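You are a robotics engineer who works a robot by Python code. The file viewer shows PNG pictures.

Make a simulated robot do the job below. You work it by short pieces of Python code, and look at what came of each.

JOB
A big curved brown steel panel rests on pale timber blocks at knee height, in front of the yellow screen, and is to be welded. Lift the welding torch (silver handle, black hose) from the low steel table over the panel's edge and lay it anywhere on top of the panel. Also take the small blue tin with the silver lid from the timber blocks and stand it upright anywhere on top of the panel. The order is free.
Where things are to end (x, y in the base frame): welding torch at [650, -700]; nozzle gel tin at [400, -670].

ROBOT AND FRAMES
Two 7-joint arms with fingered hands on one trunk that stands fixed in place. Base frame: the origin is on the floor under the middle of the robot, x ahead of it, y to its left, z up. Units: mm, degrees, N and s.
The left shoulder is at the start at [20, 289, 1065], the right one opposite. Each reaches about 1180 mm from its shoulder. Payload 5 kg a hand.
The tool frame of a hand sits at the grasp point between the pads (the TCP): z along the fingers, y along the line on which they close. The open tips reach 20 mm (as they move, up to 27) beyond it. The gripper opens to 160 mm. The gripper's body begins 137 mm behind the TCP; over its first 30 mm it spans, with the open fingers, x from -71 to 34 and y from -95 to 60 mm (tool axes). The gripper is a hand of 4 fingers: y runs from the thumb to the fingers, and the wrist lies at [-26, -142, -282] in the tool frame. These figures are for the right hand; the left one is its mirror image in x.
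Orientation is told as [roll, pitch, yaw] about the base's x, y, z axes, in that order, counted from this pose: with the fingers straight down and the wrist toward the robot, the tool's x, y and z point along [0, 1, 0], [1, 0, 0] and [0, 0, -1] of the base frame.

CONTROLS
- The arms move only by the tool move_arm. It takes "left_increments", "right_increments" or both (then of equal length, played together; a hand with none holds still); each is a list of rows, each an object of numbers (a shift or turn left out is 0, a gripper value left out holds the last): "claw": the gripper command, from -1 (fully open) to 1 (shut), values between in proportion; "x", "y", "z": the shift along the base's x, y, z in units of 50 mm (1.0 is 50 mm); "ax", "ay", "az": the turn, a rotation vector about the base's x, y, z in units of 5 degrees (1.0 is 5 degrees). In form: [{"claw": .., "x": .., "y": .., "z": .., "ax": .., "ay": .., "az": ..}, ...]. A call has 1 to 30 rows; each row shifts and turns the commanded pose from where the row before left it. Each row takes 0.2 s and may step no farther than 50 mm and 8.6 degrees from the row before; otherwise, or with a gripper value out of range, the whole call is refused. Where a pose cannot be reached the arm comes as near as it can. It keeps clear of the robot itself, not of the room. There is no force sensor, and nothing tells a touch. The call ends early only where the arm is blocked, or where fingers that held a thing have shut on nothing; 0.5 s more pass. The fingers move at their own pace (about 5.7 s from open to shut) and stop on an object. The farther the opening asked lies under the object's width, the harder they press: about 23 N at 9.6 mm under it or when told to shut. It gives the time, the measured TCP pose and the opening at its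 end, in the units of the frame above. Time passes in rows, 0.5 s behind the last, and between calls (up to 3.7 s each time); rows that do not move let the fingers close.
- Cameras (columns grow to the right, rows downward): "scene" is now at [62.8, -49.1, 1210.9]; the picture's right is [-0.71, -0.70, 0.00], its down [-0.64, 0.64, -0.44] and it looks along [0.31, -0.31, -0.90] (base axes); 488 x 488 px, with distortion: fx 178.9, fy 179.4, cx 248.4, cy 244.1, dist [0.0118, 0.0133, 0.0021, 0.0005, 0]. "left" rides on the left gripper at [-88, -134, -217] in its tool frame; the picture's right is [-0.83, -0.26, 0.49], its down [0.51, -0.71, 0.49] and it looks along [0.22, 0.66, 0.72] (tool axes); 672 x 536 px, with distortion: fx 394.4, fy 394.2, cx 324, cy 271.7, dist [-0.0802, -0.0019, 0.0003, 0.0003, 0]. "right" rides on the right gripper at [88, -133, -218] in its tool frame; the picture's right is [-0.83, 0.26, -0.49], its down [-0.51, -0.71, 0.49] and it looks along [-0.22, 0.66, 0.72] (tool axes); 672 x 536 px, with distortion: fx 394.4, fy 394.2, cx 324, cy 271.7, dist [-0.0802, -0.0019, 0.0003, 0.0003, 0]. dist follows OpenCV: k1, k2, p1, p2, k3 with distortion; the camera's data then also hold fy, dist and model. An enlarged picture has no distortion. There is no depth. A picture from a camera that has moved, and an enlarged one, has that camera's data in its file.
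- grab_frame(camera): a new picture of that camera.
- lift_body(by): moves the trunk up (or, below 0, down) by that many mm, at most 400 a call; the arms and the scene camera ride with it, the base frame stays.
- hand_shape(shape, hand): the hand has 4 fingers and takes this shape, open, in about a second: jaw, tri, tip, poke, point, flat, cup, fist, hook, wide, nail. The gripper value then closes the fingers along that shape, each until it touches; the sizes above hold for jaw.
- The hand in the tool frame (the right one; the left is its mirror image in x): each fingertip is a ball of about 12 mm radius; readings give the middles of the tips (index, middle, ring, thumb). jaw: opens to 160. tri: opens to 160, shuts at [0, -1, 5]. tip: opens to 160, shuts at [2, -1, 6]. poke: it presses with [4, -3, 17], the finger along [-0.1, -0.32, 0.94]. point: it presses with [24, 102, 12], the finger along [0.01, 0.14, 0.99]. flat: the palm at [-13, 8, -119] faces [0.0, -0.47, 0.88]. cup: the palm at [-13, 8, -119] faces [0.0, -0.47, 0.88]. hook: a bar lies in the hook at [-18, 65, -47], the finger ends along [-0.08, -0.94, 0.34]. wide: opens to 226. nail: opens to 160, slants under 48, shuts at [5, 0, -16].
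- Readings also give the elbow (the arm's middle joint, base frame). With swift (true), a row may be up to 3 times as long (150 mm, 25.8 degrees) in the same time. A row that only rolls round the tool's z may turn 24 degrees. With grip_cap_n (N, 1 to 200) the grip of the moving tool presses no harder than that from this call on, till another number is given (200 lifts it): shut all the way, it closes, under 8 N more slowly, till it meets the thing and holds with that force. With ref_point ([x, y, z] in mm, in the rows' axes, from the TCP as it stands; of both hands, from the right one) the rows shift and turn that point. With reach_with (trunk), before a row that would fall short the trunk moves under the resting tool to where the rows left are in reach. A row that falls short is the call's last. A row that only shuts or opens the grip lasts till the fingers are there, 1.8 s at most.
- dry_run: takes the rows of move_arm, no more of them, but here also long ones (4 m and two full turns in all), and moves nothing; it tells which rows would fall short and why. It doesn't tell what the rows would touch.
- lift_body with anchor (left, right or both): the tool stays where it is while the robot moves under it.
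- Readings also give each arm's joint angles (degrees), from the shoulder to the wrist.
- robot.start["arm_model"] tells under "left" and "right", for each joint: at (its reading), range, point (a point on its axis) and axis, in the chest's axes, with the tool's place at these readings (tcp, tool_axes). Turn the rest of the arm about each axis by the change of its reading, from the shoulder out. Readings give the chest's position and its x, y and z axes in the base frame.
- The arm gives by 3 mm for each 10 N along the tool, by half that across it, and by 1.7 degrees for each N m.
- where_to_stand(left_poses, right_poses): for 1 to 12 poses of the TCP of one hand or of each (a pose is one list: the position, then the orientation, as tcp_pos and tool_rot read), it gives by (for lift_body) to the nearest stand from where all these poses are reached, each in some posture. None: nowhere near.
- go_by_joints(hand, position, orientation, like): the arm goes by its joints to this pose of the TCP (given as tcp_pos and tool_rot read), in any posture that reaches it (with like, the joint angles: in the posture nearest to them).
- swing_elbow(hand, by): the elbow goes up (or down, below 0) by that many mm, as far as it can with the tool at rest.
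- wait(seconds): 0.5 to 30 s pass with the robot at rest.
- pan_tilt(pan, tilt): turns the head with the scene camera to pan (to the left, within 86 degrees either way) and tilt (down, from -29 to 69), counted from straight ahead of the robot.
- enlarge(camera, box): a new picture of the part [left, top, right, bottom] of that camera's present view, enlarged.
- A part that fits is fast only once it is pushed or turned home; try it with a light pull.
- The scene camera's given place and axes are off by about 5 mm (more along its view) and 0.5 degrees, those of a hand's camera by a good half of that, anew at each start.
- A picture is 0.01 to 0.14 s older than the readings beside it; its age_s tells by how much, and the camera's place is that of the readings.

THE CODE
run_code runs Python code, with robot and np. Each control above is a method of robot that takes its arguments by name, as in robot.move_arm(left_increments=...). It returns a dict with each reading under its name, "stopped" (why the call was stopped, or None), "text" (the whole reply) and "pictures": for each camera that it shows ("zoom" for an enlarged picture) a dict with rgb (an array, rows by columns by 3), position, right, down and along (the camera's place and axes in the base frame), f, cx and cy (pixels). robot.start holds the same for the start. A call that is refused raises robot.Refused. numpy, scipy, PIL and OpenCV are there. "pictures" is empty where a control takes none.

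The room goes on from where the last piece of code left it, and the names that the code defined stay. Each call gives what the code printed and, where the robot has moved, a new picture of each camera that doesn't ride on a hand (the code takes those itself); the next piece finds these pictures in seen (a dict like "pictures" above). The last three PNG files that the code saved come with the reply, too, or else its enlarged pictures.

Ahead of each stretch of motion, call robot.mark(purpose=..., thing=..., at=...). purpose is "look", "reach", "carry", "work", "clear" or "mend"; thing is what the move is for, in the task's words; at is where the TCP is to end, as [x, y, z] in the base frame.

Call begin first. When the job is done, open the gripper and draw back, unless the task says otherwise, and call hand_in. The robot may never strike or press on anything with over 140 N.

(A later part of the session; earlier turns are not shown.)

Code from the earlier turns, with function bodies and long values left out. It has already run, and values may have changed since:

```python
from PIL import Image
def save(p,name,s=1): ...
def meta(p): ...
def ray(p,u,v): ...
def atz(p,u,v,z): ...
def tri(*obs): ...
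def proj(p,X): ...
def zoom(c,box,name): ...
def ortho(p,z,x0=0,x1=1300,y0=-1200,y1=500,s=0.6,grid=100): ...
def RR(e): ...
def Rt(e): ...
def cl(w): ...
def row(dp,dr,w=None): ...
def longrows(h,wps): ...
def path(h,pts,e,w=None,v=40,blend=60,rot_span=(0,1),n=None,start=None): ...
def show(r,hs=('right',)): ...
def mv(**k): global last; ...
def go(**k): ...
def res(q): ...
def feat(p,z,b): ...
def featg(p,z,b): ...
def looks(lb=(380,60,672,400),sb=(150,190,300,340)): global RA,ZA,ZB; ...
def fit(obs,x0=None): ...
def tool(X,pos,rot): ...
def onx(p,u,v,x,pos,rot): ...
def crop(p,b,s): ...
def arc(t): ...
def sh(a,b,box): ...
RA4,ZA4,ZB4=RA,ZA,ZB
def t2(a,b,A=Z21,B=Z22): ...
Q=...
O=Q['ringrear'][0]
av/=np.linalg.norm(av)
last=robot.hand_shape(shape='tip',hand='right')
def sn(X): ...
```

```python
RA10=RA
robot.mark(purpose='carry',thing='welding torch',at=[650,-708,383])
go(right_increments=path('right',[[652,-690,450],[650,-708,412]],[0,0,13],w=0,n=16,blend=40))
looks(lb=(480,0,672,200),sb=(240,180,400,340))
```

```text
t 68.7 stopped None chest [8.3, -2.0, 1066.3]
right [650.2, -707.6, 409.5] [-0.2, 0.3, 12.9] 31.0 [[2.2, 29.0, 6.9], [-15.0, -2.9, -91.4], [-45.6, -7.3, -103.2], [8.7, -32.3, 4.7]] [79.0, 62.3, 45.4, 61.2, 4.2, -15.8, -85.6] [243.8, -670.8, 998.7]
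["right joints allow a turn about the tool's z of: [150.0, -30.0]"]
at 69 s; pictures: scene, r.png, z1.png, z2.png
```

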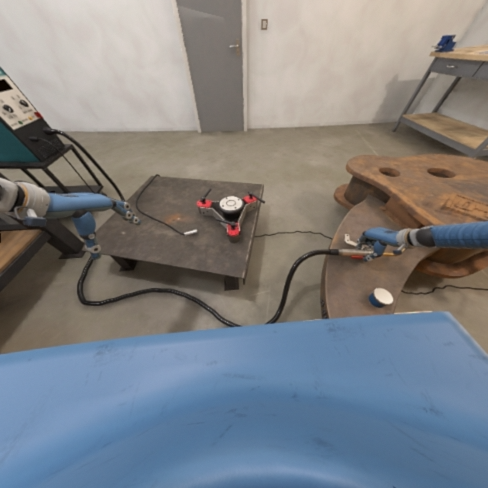

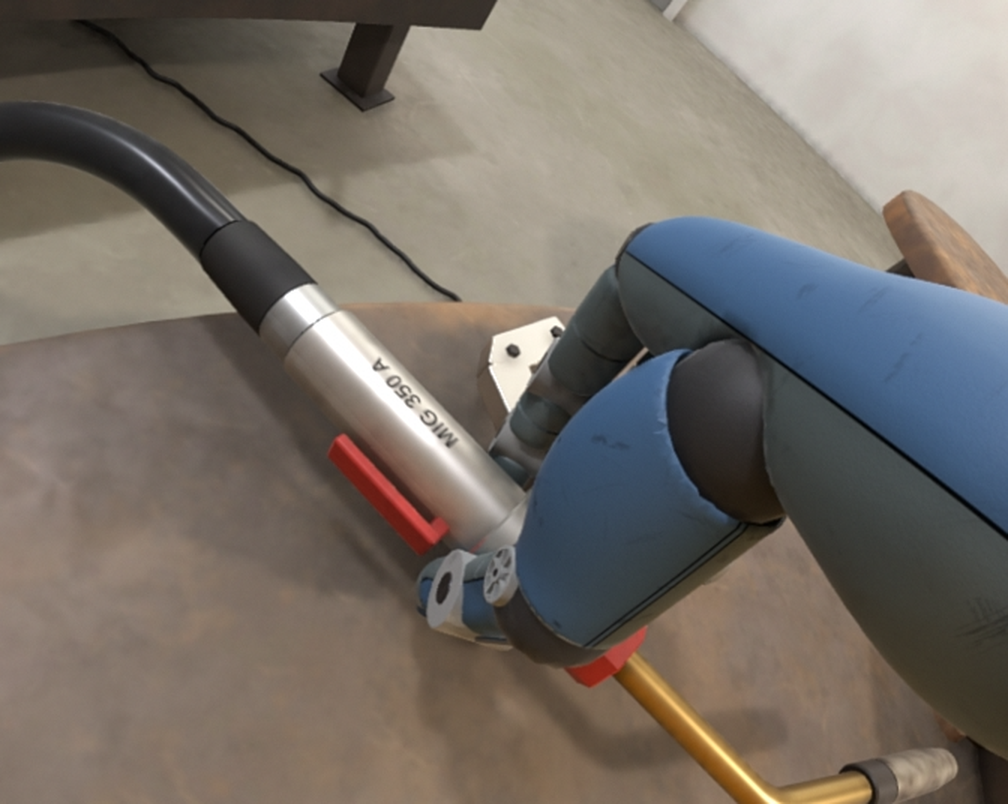

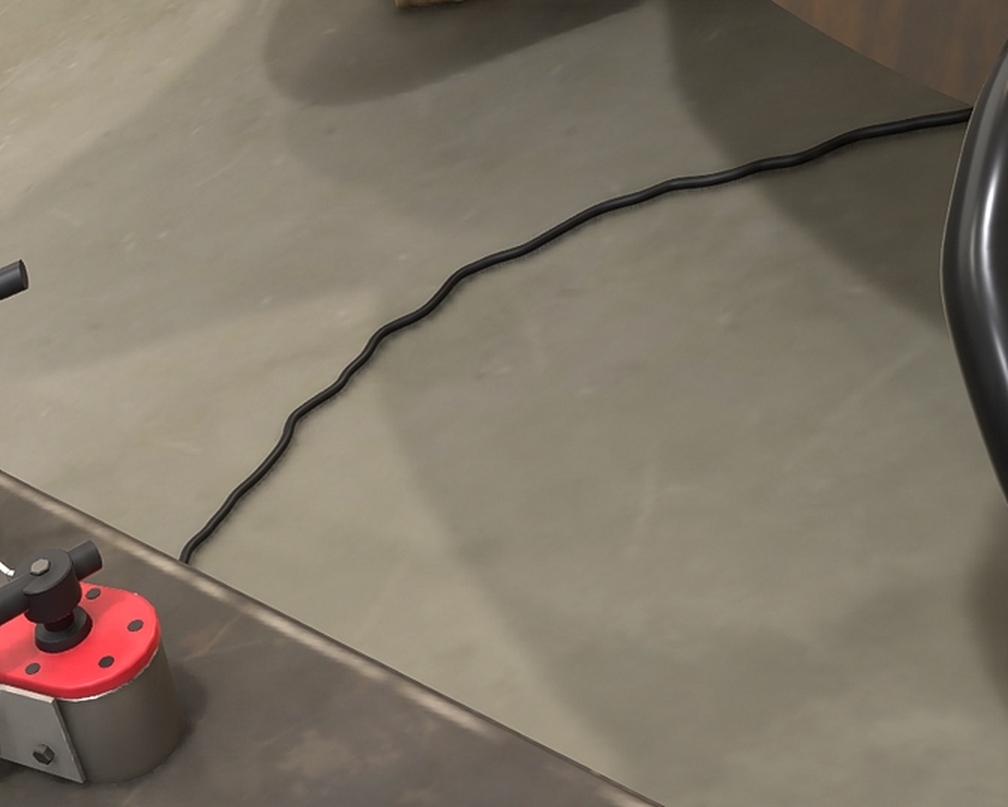

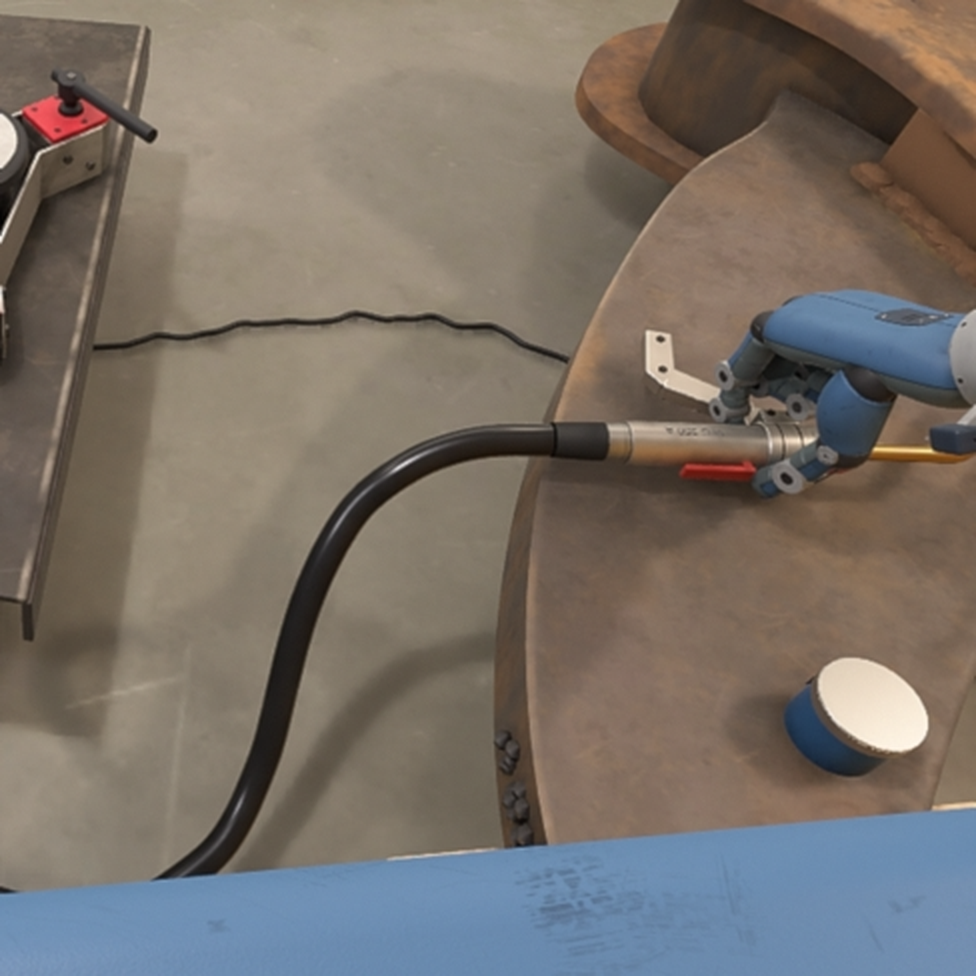

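```python
MW={k:v[0] for k,v in Q.items() if k in ('b1','b2','M','A','ringrear','step','k1','k2','bend','tip')}
MW['step']=np.array([727.3,89.4,324]);MW['ringrear']=np.array([739.8,-30,323])
MW['tr']=t2((264,520),(540,700),RA4,ZA4)[0];MW['tf']=t2((367,584),(621,592),RA4,ZA4)[0];print(MW['tr'],MW['tf'])
MW['sleeve']=MW['step']+65*av
obs=[(ZB,n,u/2,v/2) for n,u,v in [('step',629,442),('sleeve',554,440),('tr',683,472),('tf',752,475),('k1',660,339),('k2',663,369),('A',670,431),('M',720,434)]]+[(RA,n,u/1.5,v/1.5) for n,u,v in [('tr',337,445),('tf',428,545),('k1',557,331),('k2',513,350),('A',381,365),('M',447,439),('step',314,337),('sleeve',222,240),('tip',952,764),('bend',768,803)]]
F4,RT4=fit(obs,[0,0,0,650,-590,400])
```

```text
[703.9  39.3 322.7] [708.  -17.2 321.2]
res [5.56 5.27 1.94 0.57 1.11 1.17 0.88 1.54 0.44 1.27 2.19 2.65 1.66 2.22 0.72 2.42 6.98 6.08] euler [ -4.35  -1.36 -14.78]
b1 [ 669.78 -718.5   438.67]
b2 [ 666.73 -735.04  439.78]
M [ 654.43 -663.6   435.75]
ringrear [ 647.92 -706.46  417.57]
step [ 666.4  -588.13  409.22]
k1 [ 789.84 -675.88  413.73]
k2 [ 751.46 -661.81  412.88]
A [ 663.   -621.16  433.  ]
bend [ 617.15 -878.85  425.47]
tip [  702.54 -1000.84   432.08]
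tr [ 630.96 -630.55  411.16]
tf [ 620.46 -686.16  414.05]
sleeve [ 676.41 -524.11  404.15]
at 69 s; pictures: none, as the robot has not moved
```

```python
robot.mark(purpose='carry',thing='welding torch',at=[648,-718,380])
go(right_increments=path('right',[[648,-718,398],[648,-718,380]],[0,0,11],w=0,n=7,blend=8))
looks(lb=(480,0,672,200),sb=(310,205,410,305))
```

```text
t 70.9 stopped None chest [7.9, -1.8, 1066.3]
right [646.6, -717.3, 382.5] [0.0, -0.3, 11.3] 31.1 [[2.2, 29.0, 6.9], [-15.0, -2.9, -91.4], [-45.6, -7.3, -103.2], [8.7, -32.3, 4.7]] [71.6, 61.3, 51.8, 56.6, 7.8, -16.6, -89.3] [240.9, -669.9, 967.7]
["right joints allow a turn about the tool's z of: [140.0, -30.0]"]
at 71 s; pictures: scene, r.png, z1.png, z2.png
```

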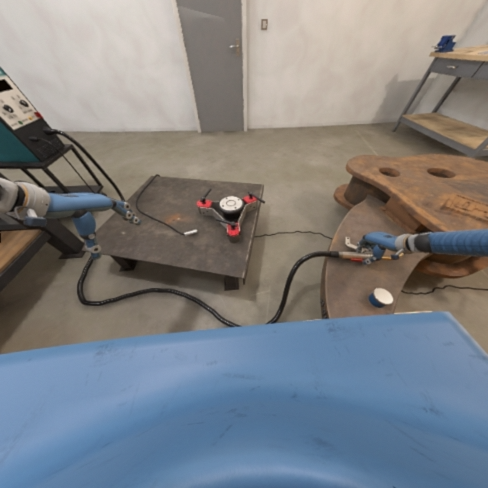

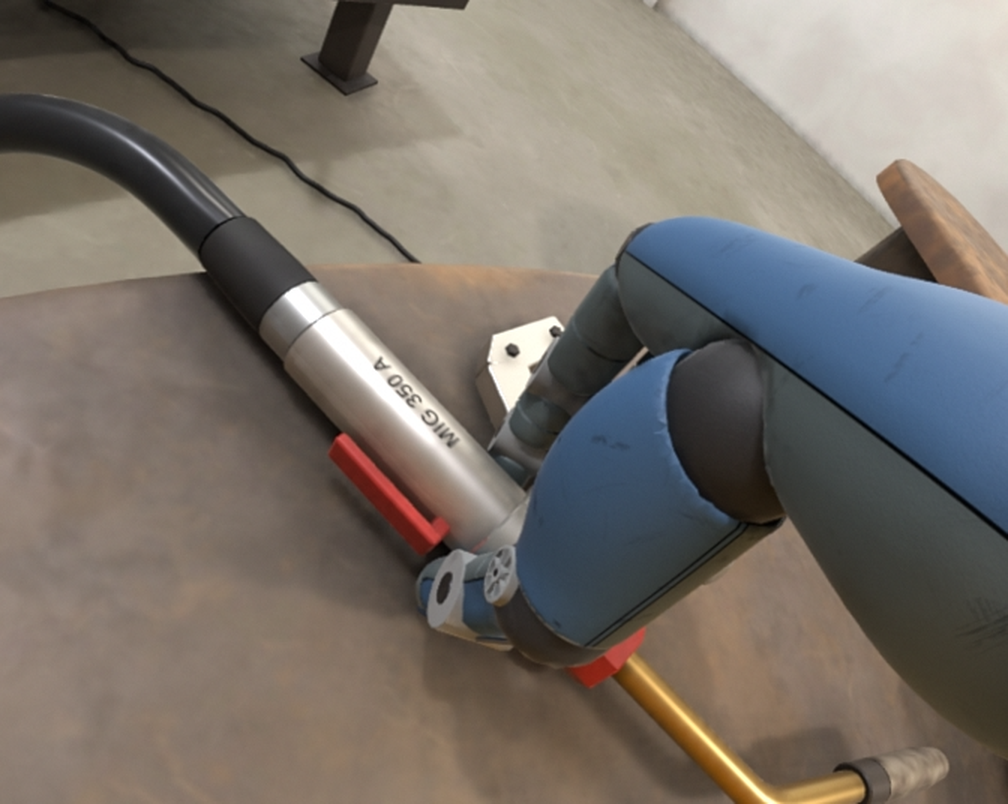

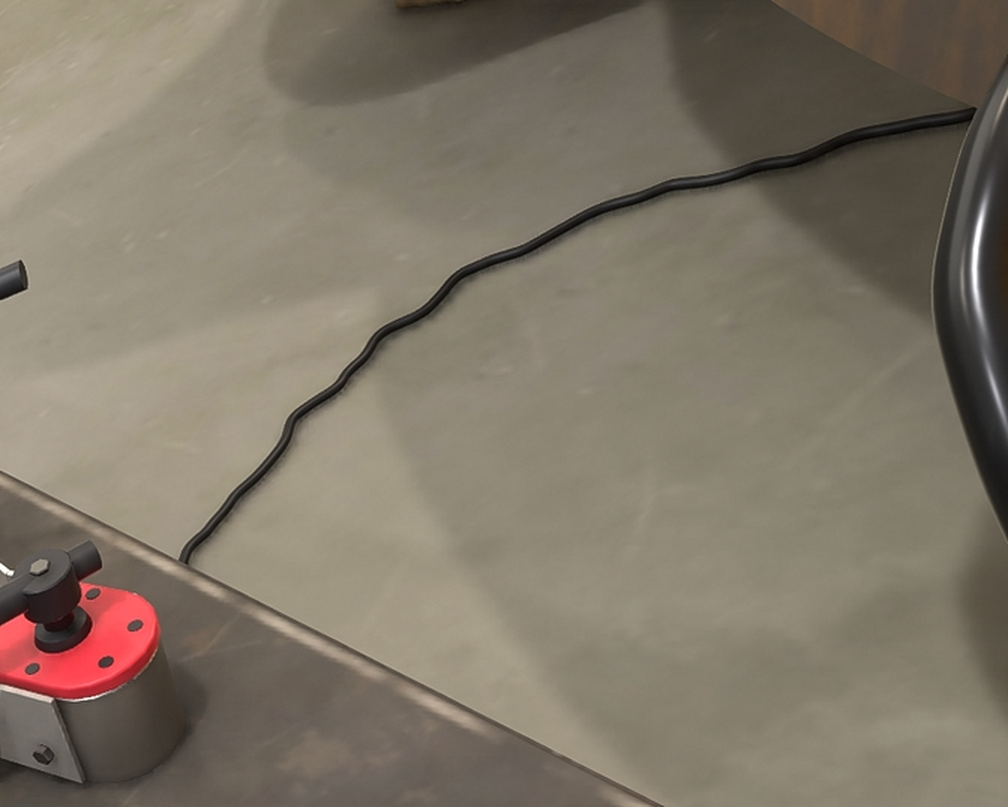

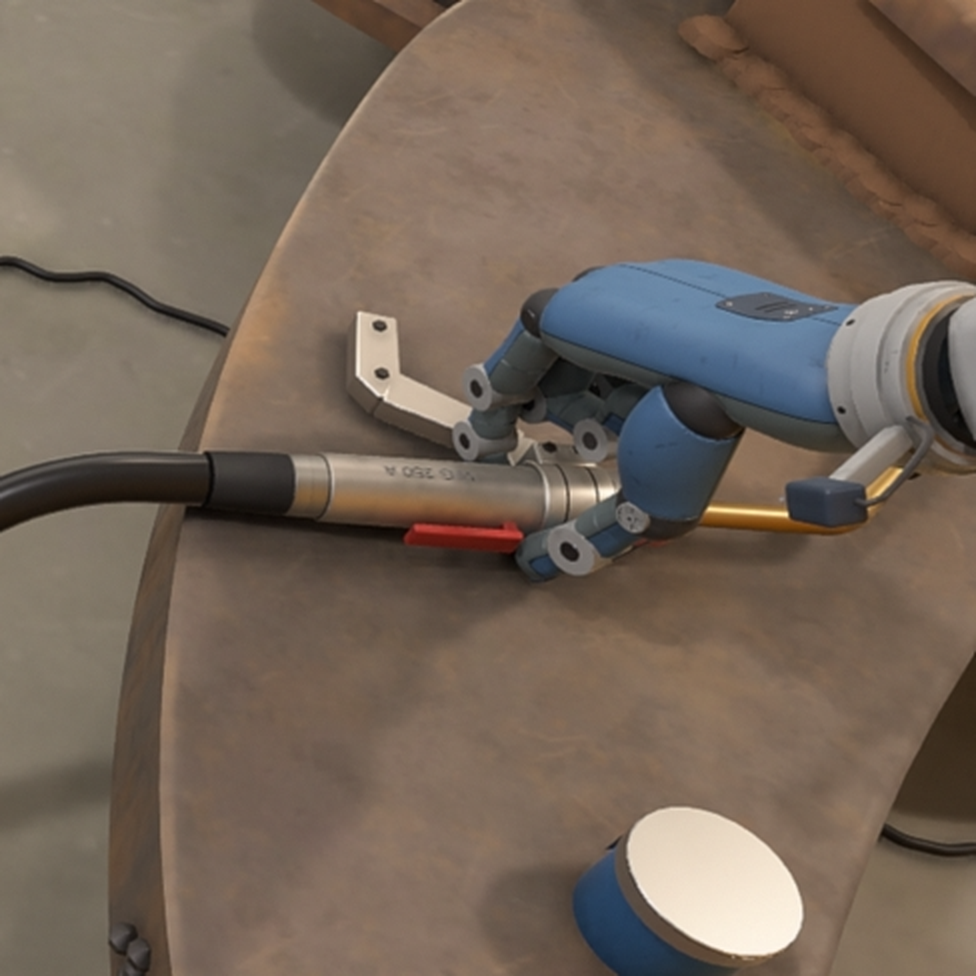

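```python
RA11,ZB11=RA,ZB
robot.mark(purpose='clear',thing='welding torch',at=[644,-718,380])
go(right_increments=[row([-1,0,-2.5],[0,0,0],30),row([-1,0,-.5],[0,0,0],40),row([-.5,0,0],[0,0,0],52),{},{},{}])
looks(lb=(480,0,672,200),sb=(310,205,410,305))
```

```text
t 74.0 stopped None chest [6.2, -1.5, 1066.0]
right [644.8, -720.2, 382.3] [0.4, -0.1, 11.2] 53.1 [[1.1, 37.0, 5.9], [-15.1, -5.1, -83.4], [-44.5, -8.5, -95.0], [0.3, -41.3, 5.4]] [71.0, 60.9, 51.9, 55.2, 8.0, -17.9, -89.2] [242.9, -664.8, 967.8]
["right joints allow a turn about the tool's z of: [140.0, -30.0]"]
at 74 s; pictures: scene, r.png, z1.png, z2.png
```

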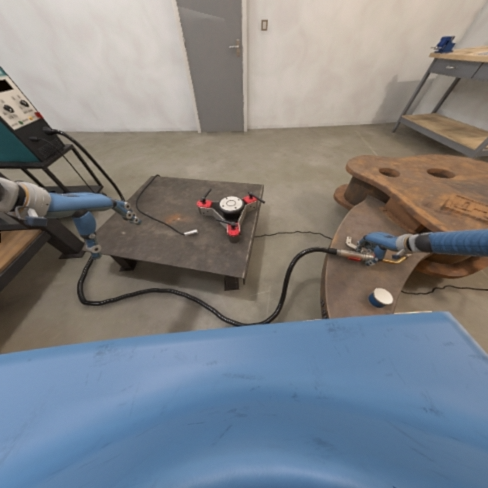

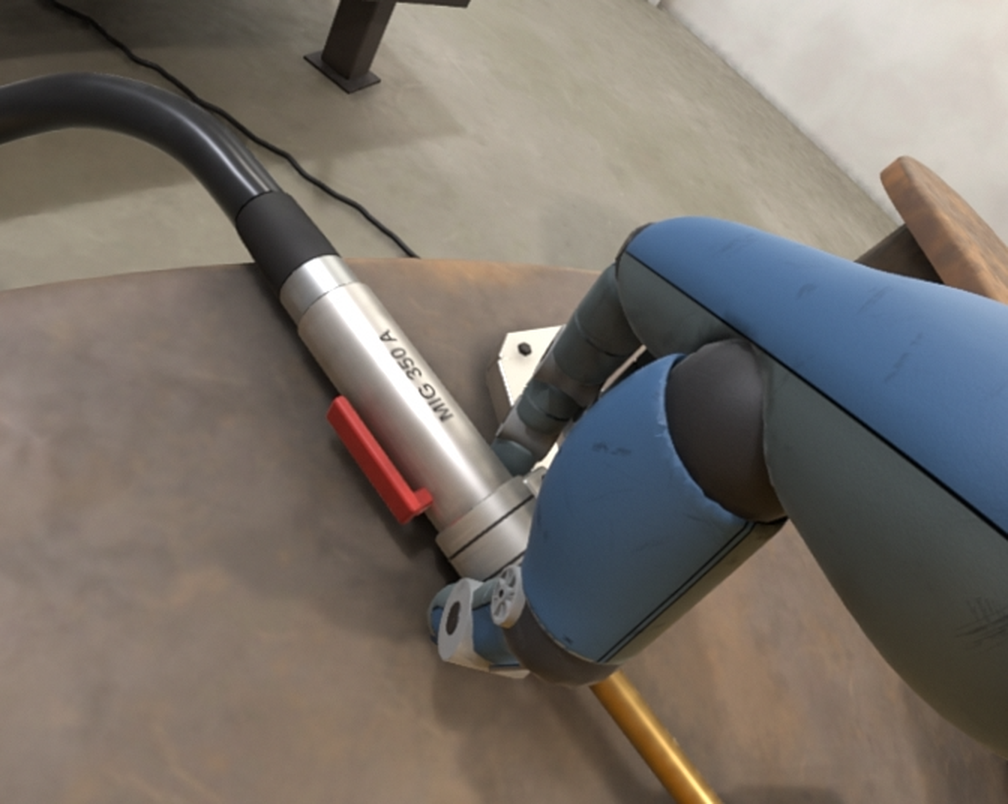

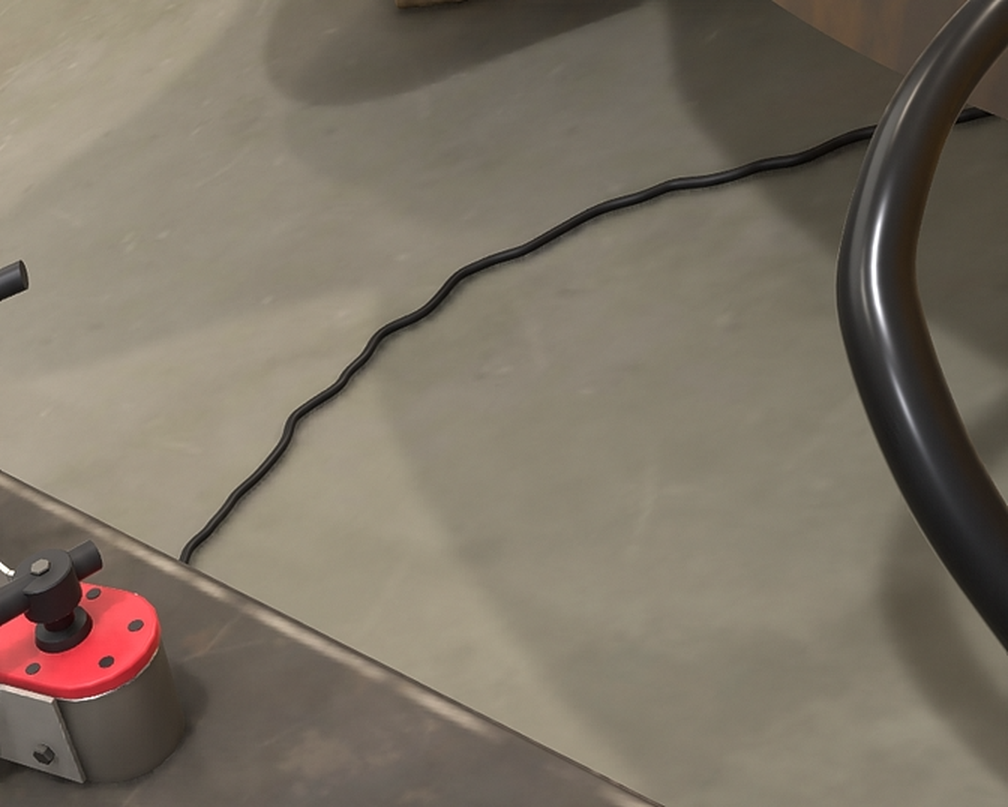

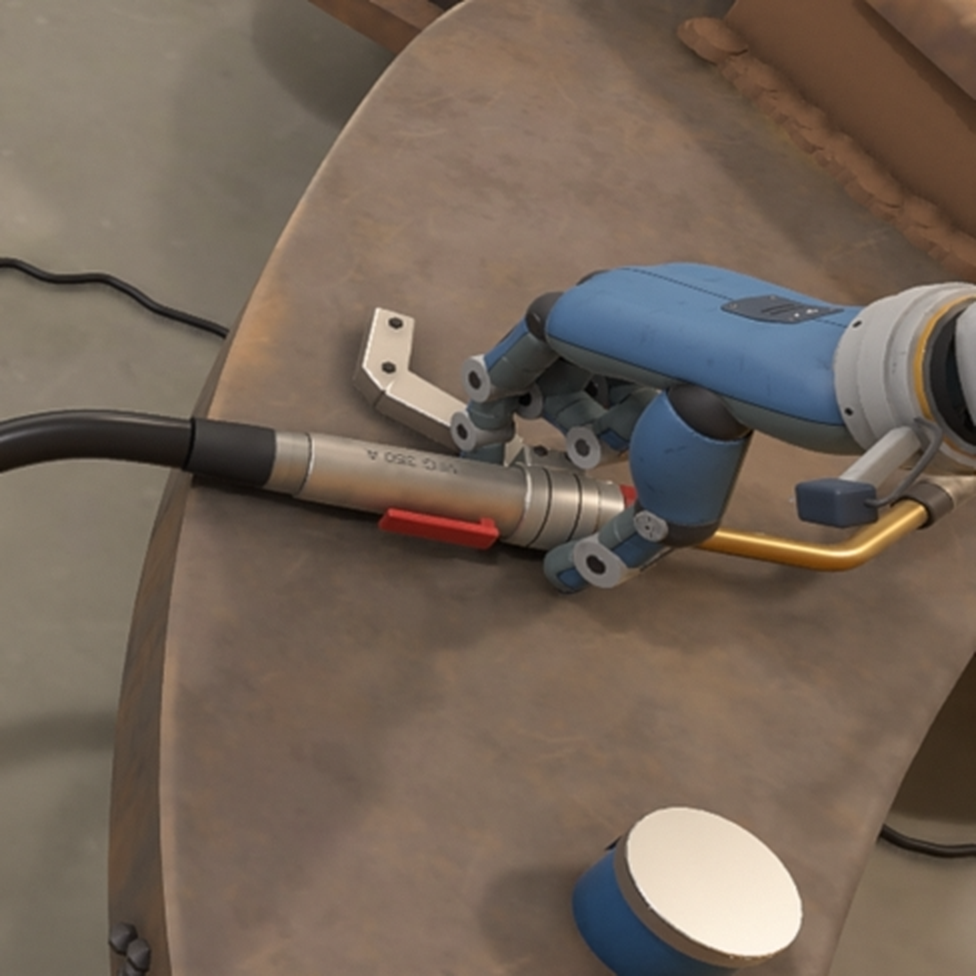

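```python
RA12,ZB12=RA,ZB
obs=[(ZB,n,u/2,v/2) for n,u,v in [('step',302,464),('sleeve',190,444),('tr',384,521),('tf',492,539),('k1',396,323),('k2',388,367),('A',373,455),('M',452,468),('bend',840,560),('b1',541,451)]]+[(RA,n,u/1.5,v/1.5) for n,u,v in [('tr',336,406),('tf',410,514),('k2',524,348),('A',386,337),('M',443,414),('step',330,307),('sleeve',259,210)]]
F5,RT5=fit(obs,[0,0,-.3,650,-590,400])
pc,ec=np.array(last['right_tcp_pos']),last['right_tool_rot']
for i in (0,3):
    X=pc+Rt(ec)@np.array(last['right_fingertips'][i]);print(i,X,sn(RT5.inv().apply(X-F5(O))+O))
Z23=zoom('right',[260,270,400,420],'z1.png');save(Z23,'z1.png',1.5)
Z24=zoom('scene',[190,210,350,340],'z2.png');save(Z24,'z2.png',2)
L12=robot.grab_frame(camera='left')['pictures']['left'];save(L12,'l.png',1.5)
```

```text
res [2.13 3.55 2.12 0.86 1.26 0.49 1.9  0.77 3.48 1.25 0.35 0.54 1.72 2.65 1.69 0.07 1.17] euler [ -1.94  -0.62 -24.69]
b1 [ 666.9  -726.68  408.18]
b2 [ 661.06 -742.48  408.56]
M [ 661.2  -669.89  407.7 ]
ringrear [ 647.55 -710.17  387.66]
step [ 686.08 -596.51  384.49]
k1 [ 792.63 -704.23  384.92]
k2 [ 757.24 -683.76  384.75]
A [ 676.93 -629.47  406.8 ]
bend [ 587.66 -874.9   388.03]
tip [  650.84 -1009.9    389.12]
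tr [ 643.88 -632.27  384.63]
tf [ 623.99 -685.33  385.09]
sleeve [ 706.94 -534.99  382.23]
0 [ 680.88 -711.89  376.47] [ 87.5  32.  311.9]
3 [ 604.23 -727.89  376.83] [ 47.7 -35.4 311.4]
(538, 672, 3) {'position': array([ 495.7, -661.5,  598.8]), 'right': array([ 0.42, -0.77,  0.48]), 'down': array([-0.6 , -0.63, -0.5 ]), 'along': array([ 0.69, -0.08, -0.72]), 'f': 1392.9, 'cx': 314.3, 'cy': 5.7, 'age_s': 0.038}
(488, 488, 3) {'position': array([  96.6,   -8. , 1229.8]), 'right': array([-0.09, -1.  , -0.  ]), 'down': array([-0.77,  0.07, -0.64]), 'along': array([ 0.64, -0.05, -0.77]), 'f': 547.5, 'cx': 178.6, 'cy': 150.9, 'age_s': 0.041}
at 74 s; pictures: z1.png, z2.png, l.png
```

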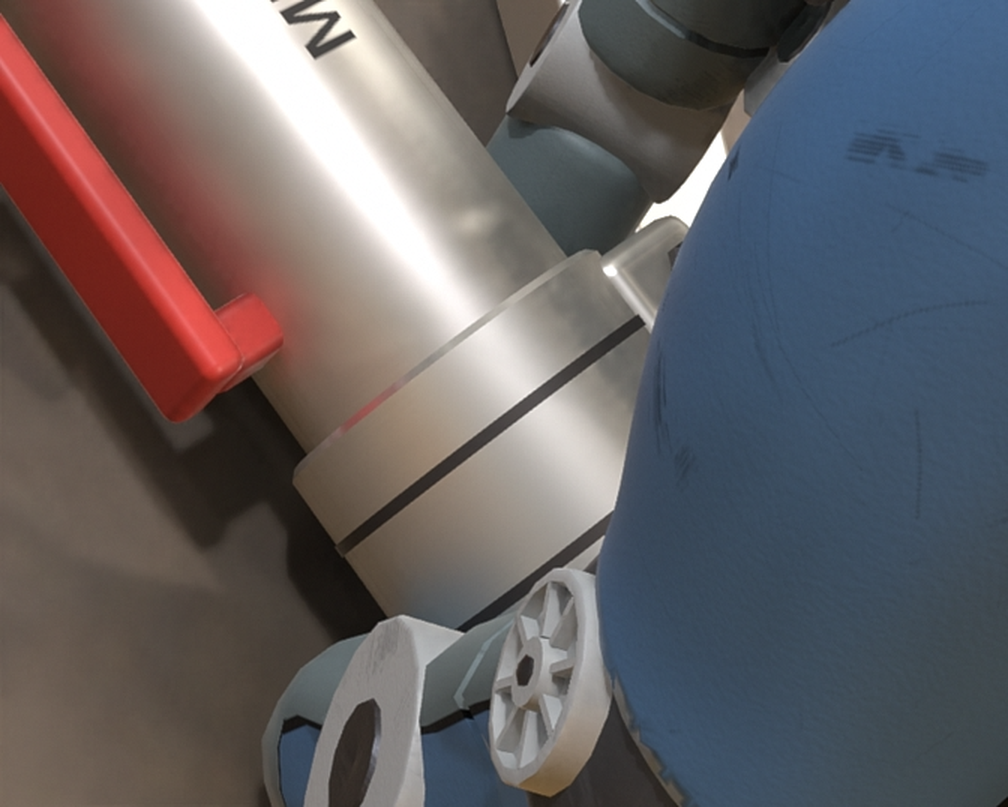

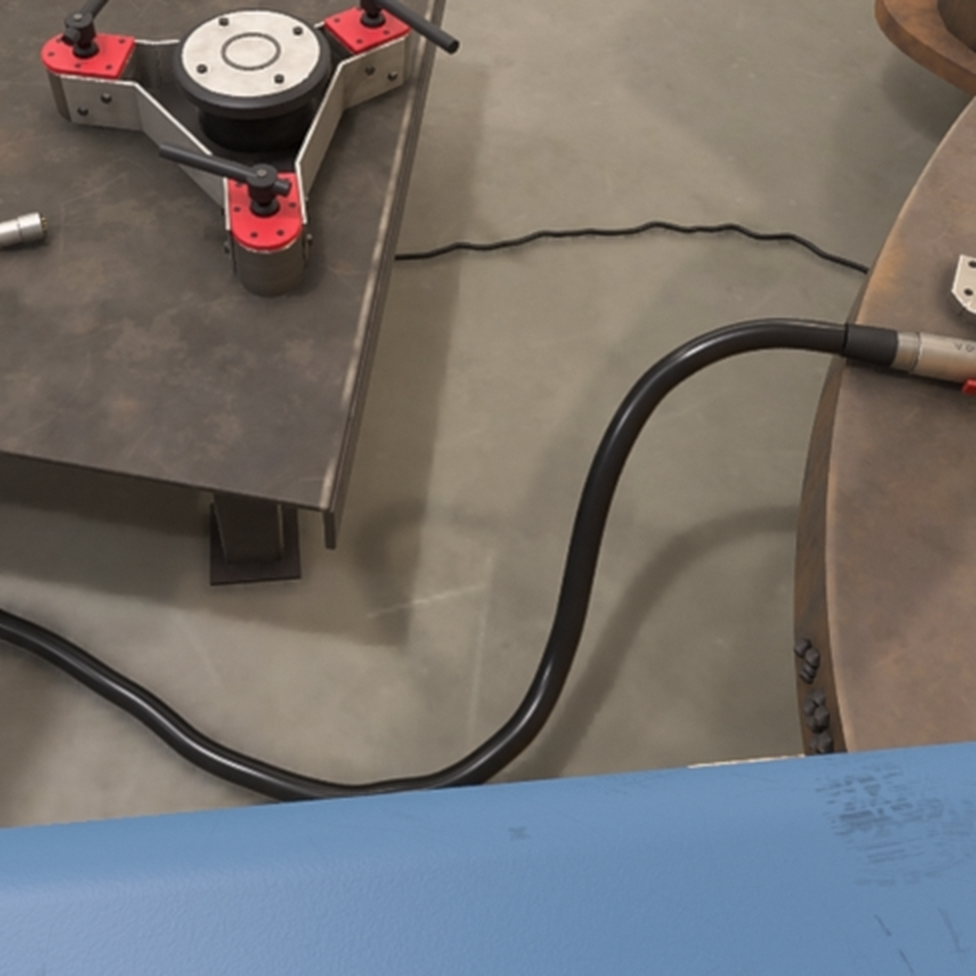

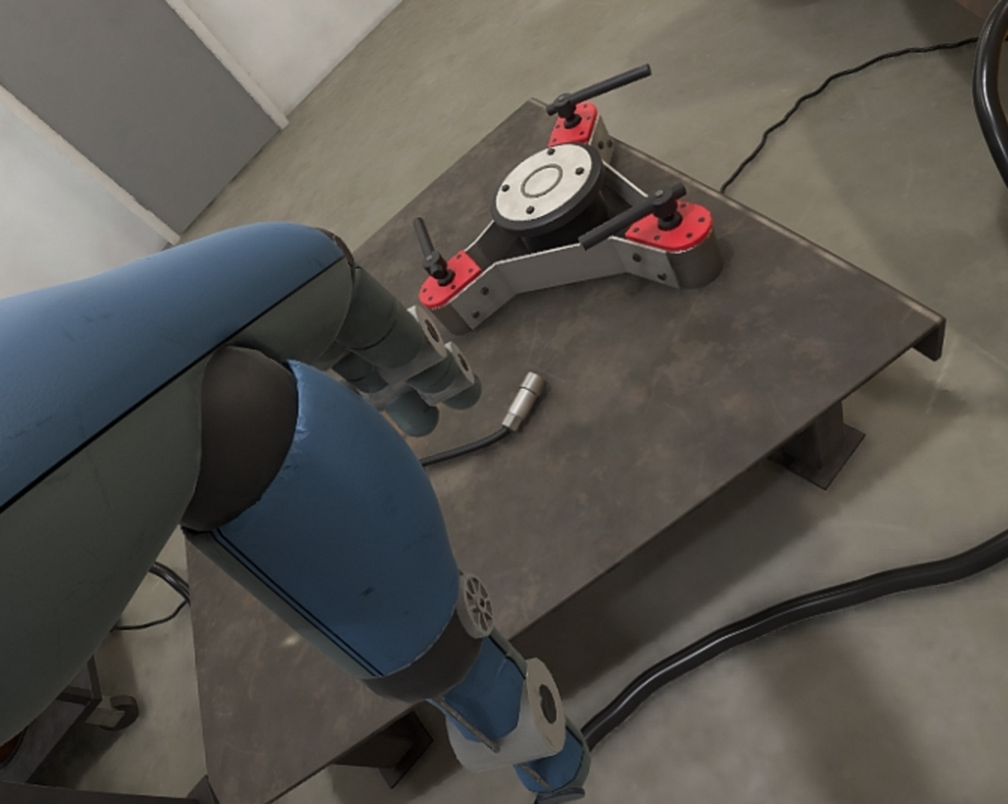

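```python
robot.mark(purpose='clear',thing='welding torch',at=[650,-706,386])
rows=path('right',[[650.5,-706,384]],[0,0,-2],w=56,n=6)
rows[0]['z']+=3/50
go(right_increments=rows)
looks(lb=(480,0,672,200),sb=(310,205,410,305))
```

```text
t 75.8 stopped None chest [6.4, -1.6, 1066.0]
right [649.4, -705.1, 384.4] [0.0, -0.1, -1.8] 56.0 [[1.1, 37.0, 5.9], [-15.1, -5.1, -83.4], [-44.6, -10.2, -95.2], [-0.1, -41.6, 5.4]] [76.2, 61.7, 46.9, 65.2, 11.2, -2.0, -80.8] [241.2, -671.9, 987.1]
["right joints allow a turn about the tool's z of: [130.0, -40.0]"]
at 76 s; pictures: scene, r.png, z1.png, z2.png
```

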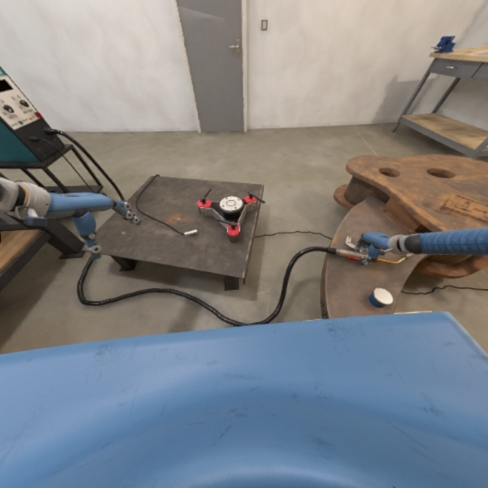

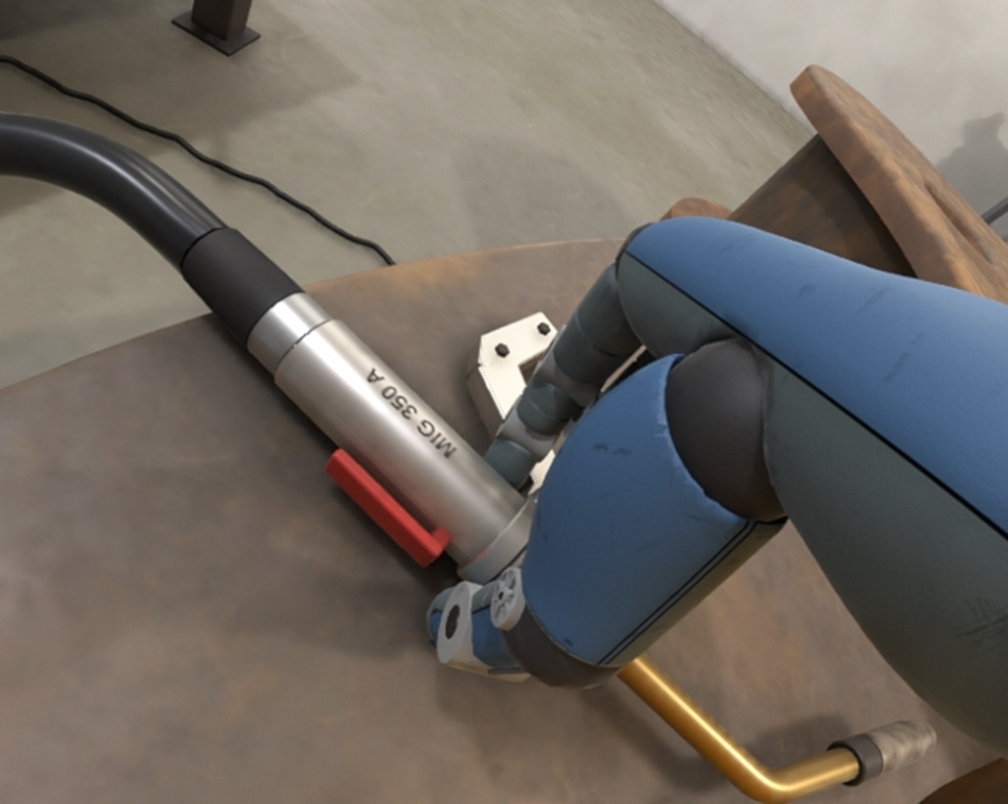

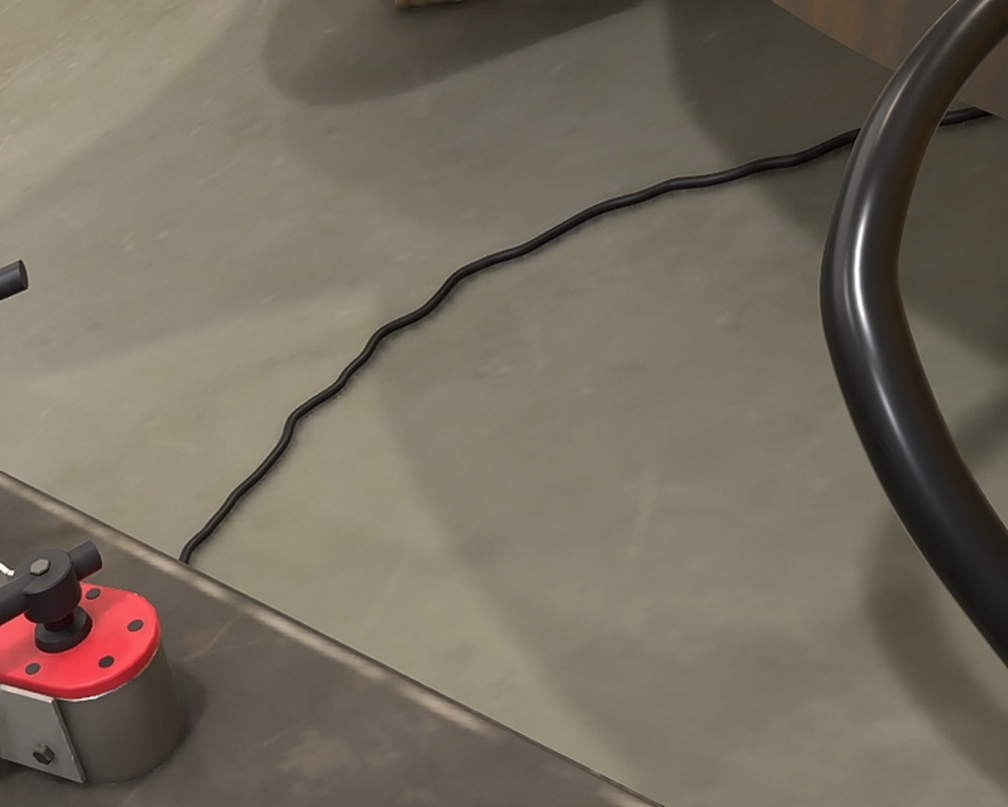

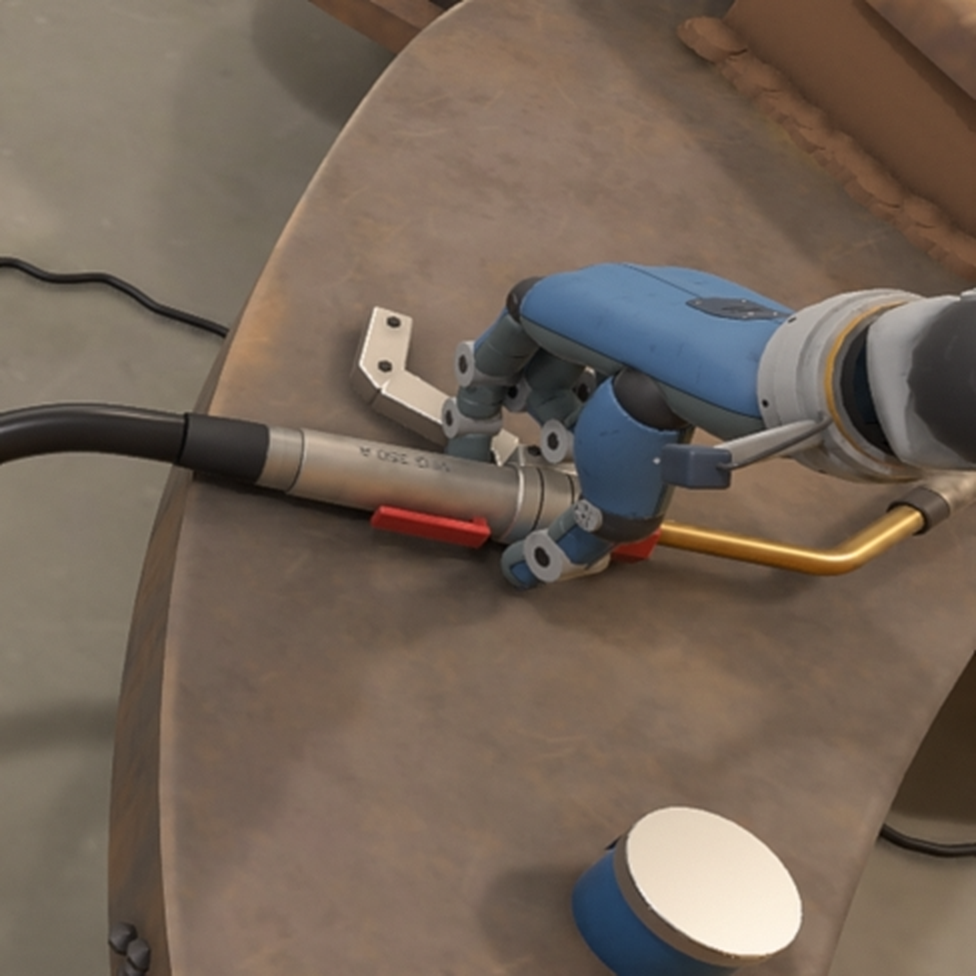

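```python
RA13,ZB13=RA,ZB
obs=[(ZB,n,u/2,v/2) for n,u,v in [('step',294,460),('sleeve',182,438),('tr',376,518),('tf',484,538),('k1',394,322),('k2',385,366),('A',364,451),('M',443,466),('bend',832,564),('b1',534,451)]]+[(RA,n,u/1.5,v/1.5) for n,u,v in [('tr',334,460),('tf',431,558),('k2',502,349),('k1',543,328),('A',373,375),('M',444,448),('step',305,350),('sleeve',204,248),('tip',931,735),('bend',770,786)]]
F6,RT6=fit(obs,[0,0,-.3,650,-590,400])
pc,ec=np.array(last['right_tcp_pos']),last['right_tool_rot']
for i in (0,3):
    X=pc+Rt(ec)@np.array(last['right_fingertips'][i]);print(i,X,sn(RT6.inv().apply(X-F6(O))+O))
```

```text
res [3.12 5.47 1.16 1.1  1.9  1.51 0.89 0.74 3.26 0.59 0.62 0.7  1.96 2.16 1.68 2.33 0.91 3.99 4.88 3.56] euler [ -2.98  -1.1  -25.8 ]
b1 [ 667.86 -722.64  408.69]
b2 [ 661.71 -738.31  409.39]
M [ 663.29 -665.77  407.08]
ringrear [ 648.83 -706.16  387.85]
step [ 689.59 -593.37  382.41]
k1 [ 794.   -703.14  385.01]
k2 [ 759.02 -681.99  384.43]
A [ 679.81 -625.69  405.38]
bend [ 585.71 -869.65  391.51]
tip [  646.23 -1005.81   395.3 ]
tr [ 646.7  -628.28  383.27]
tf [ 625.77 -680.92  384.78]
sleeve [ 711.66 -532.33  378.92]
0 [ 686.43 -705.16  378.56] [ 92.2  34.9 314. ]
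3 [ 607.83 -703.89  378.93] [ 66.7 -39.5 314. ]
at 76 s; pictures: none, as the robot has not moved
```

```python
robot.mark(purpose='clear',thing='welding torch',at=[625,-690,560])
rows=path('right',[[650,-705,460],[625,-690,560]],[0,0,-2],n=12,blend=30)
for i,r_ in enumerate(rows): r_['claw']=cl(60 if i<3 else 160)
go(right_increments=rows)
ZC0=robot.enlarge(camera='scene',box=[310,205,420,315])['pictures']['zoom']
RC0=robot.grab_frame(camera='right')['pictures']['right']
last=robot.wait(seconds=3);show(last)
looks(lb=(480,0,672,200),sb=(310,205,420,315))
d=np.abs(ZB['rgb'].astype(int)-ZC0['rgb']).sum(2);Image.fromarray(np.clip(d*2,0,255).astype('u1')).resize((976,976)).save('z1.png')
```

```text
t 79.1 stopped None chest [6.3, -1.6, 1065.9]
right [626.6, -690.6, 560.1] [0.0, -0.1, -2.2] 152.2 [[-0.5, 91.0, 3.8], [-15.0, -5.8, -74.4], [-45.8, -9.9, -87.1], [0.1, -92.5, 3.1]] [125.9, 61.1, 1.0, 89.6, 12.9, 1.5, -72.4] [213.7, -680.9, 1167.3]
["right joints allow a turn about the tool's z of: [170.0, -90.0]"]
t 82.7 stopped None chest [6.3, -1.6, 1066.0]
right [628.1, -689.7, 560.3] [-0.1, -0.1, -2.2] 152.2 [[-0.5, 91.0, 3.8], [-15.0, -5.8, -74.4], [-45.8, -9.9, -87.1], [0.1, -92.5, 3.1]] [126.1, 61.1, 0.9, 89.7, 12.9, 1.6, -72.4] [213.7, -680.9, 1167.3]
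at 84 s; pictures: scene, r.png, z2.png, z1.png
```

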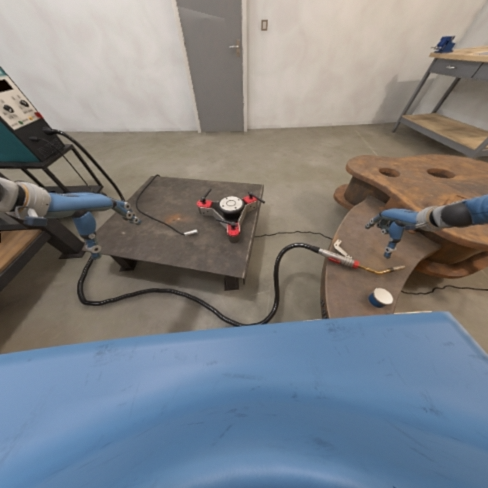

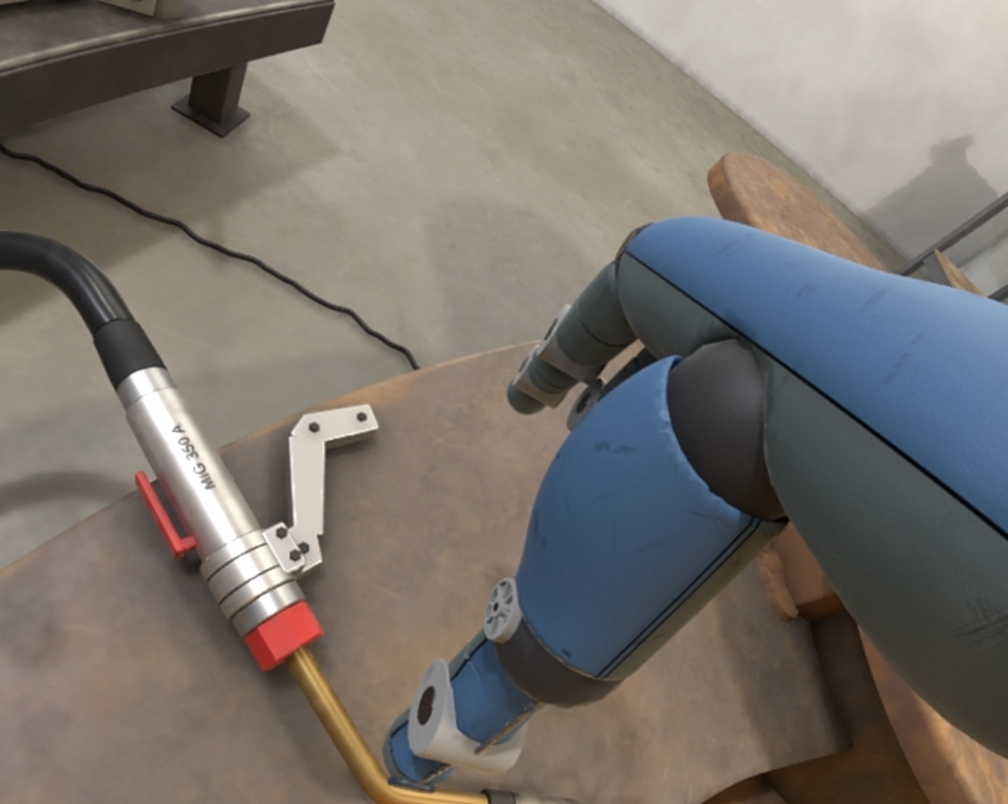

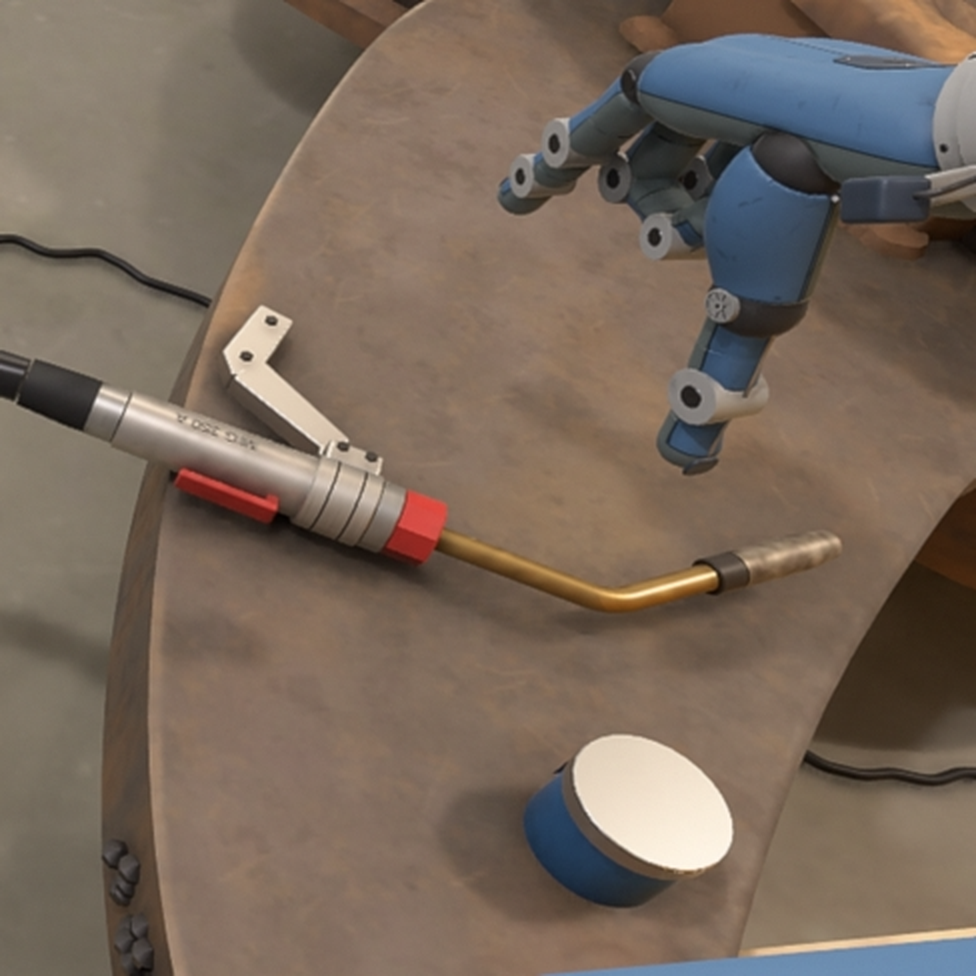

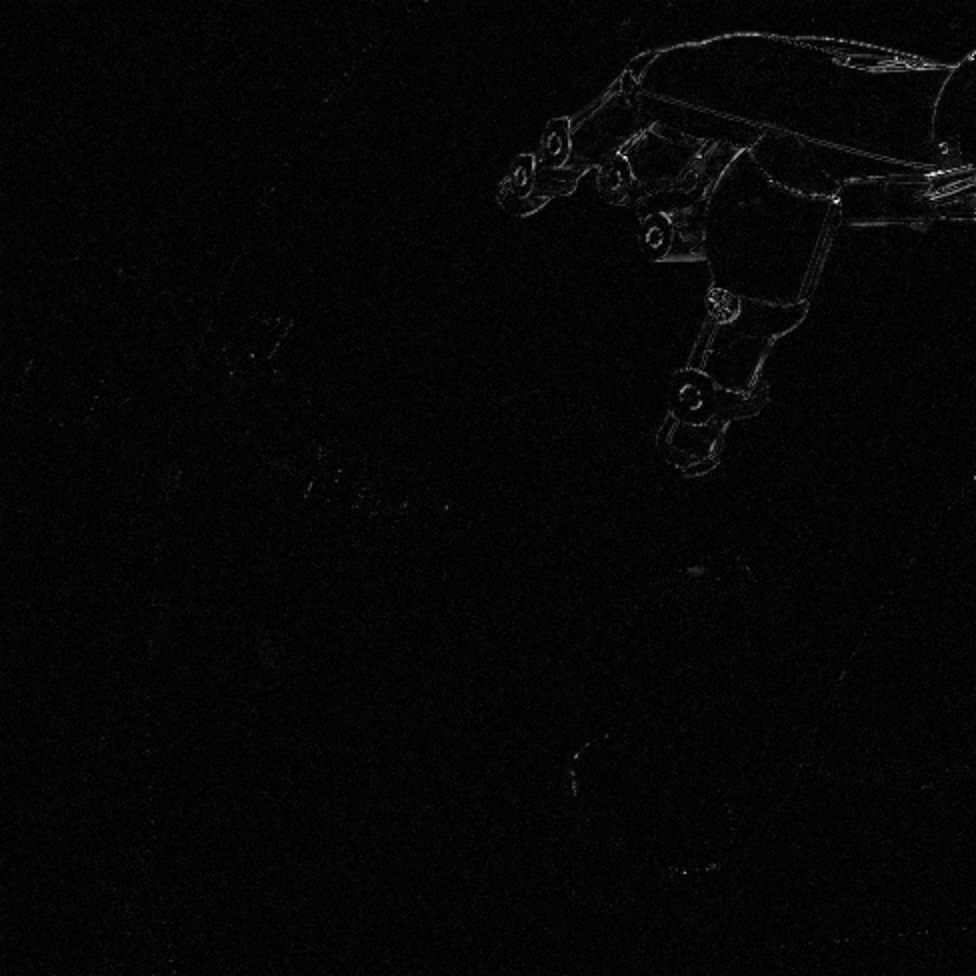

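```python
RA14,ZB14=RA,ZB
obs=[(ZB,n,u/2,v/2) for n,u,v in [('step',121,416),('sleeve',24,381),('tr',180,480),('tf',272,511),('k1',271,320),('k2',246,356),('A',182,418),('M',250,446),('bend',612,600),('b1',343,446),('b2',372,456),('tip',838,543)]]+[(RA,n,u/1.5,v/1.5) for n,u,v in [('tr',141,477),('tf',178,553),('k2',314,427),('k1',361,416),('A',177,428),('M',209,485),('step',152,401),('sleeve',113,328),('b1',281,532),('b2',294,555),('bend',384,794)]]
F7,RT7=fit(obs,[0,0,-.5,650,-490,400])
ZH=zoom('scene',[170,210,350,340],'z1.png');save(ZH,'z1.png',2)
LH=robot.grab_frame(camera='left')['pictures']['left'];save(LH,'l.png',1.5)
Image.fromarray(ortho(ZB14,385,300,900,-1050,-350,1.4,50)).save('o1.png')
```

```text
res [2.68 3.66 1.83 1.5  0.85 1.56 1.6  2.55 3.05 0.95 0.65 3.2  1.   0.79 2.01 1.22 1.68 2.6  1.78 4.56 1.26 1.34 3.5 ] euler [ -4.21  -1.65 -40.76]
b1 [ 647.25 -615.17  410.25]
b2 [ 637.26 -628.7   411.32]
M [ 657.52 -559.1   407.31]
ringrear [ 632.98 -594.8   389.05]
step [ 701.49 -496.54  380.93]
k1 [ 773.98 -629.49  386.02]
k2 [ 745.65 -600.04  384.97]
A [ 683.83 -524.71  404.66]
bend [ 529.76 -736.27  396.59]
tip [ 553.04 -883.33  403.53]
tr [ 651.03 -519.14  382.63]
tf [ 617.22 -564.53  385.4 ]
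sleeve [ 738.56 -443.38  375.99]
(488, 488, 3) {'position': array([  96.7,   -8.2, 1229.7]), 'right': array([-0.09, -1.  , -0.  ]), 'down': array([-0.77,  0.07, -0.64]), 'along': array([ 0.64, -0.05, -0.77]), 'f': 486.9, 'cx': 212.9, 'cy': 161.2, 'age_s': 0.031}
at 87 s; pictures: z1.png, l.png, o1.png
```

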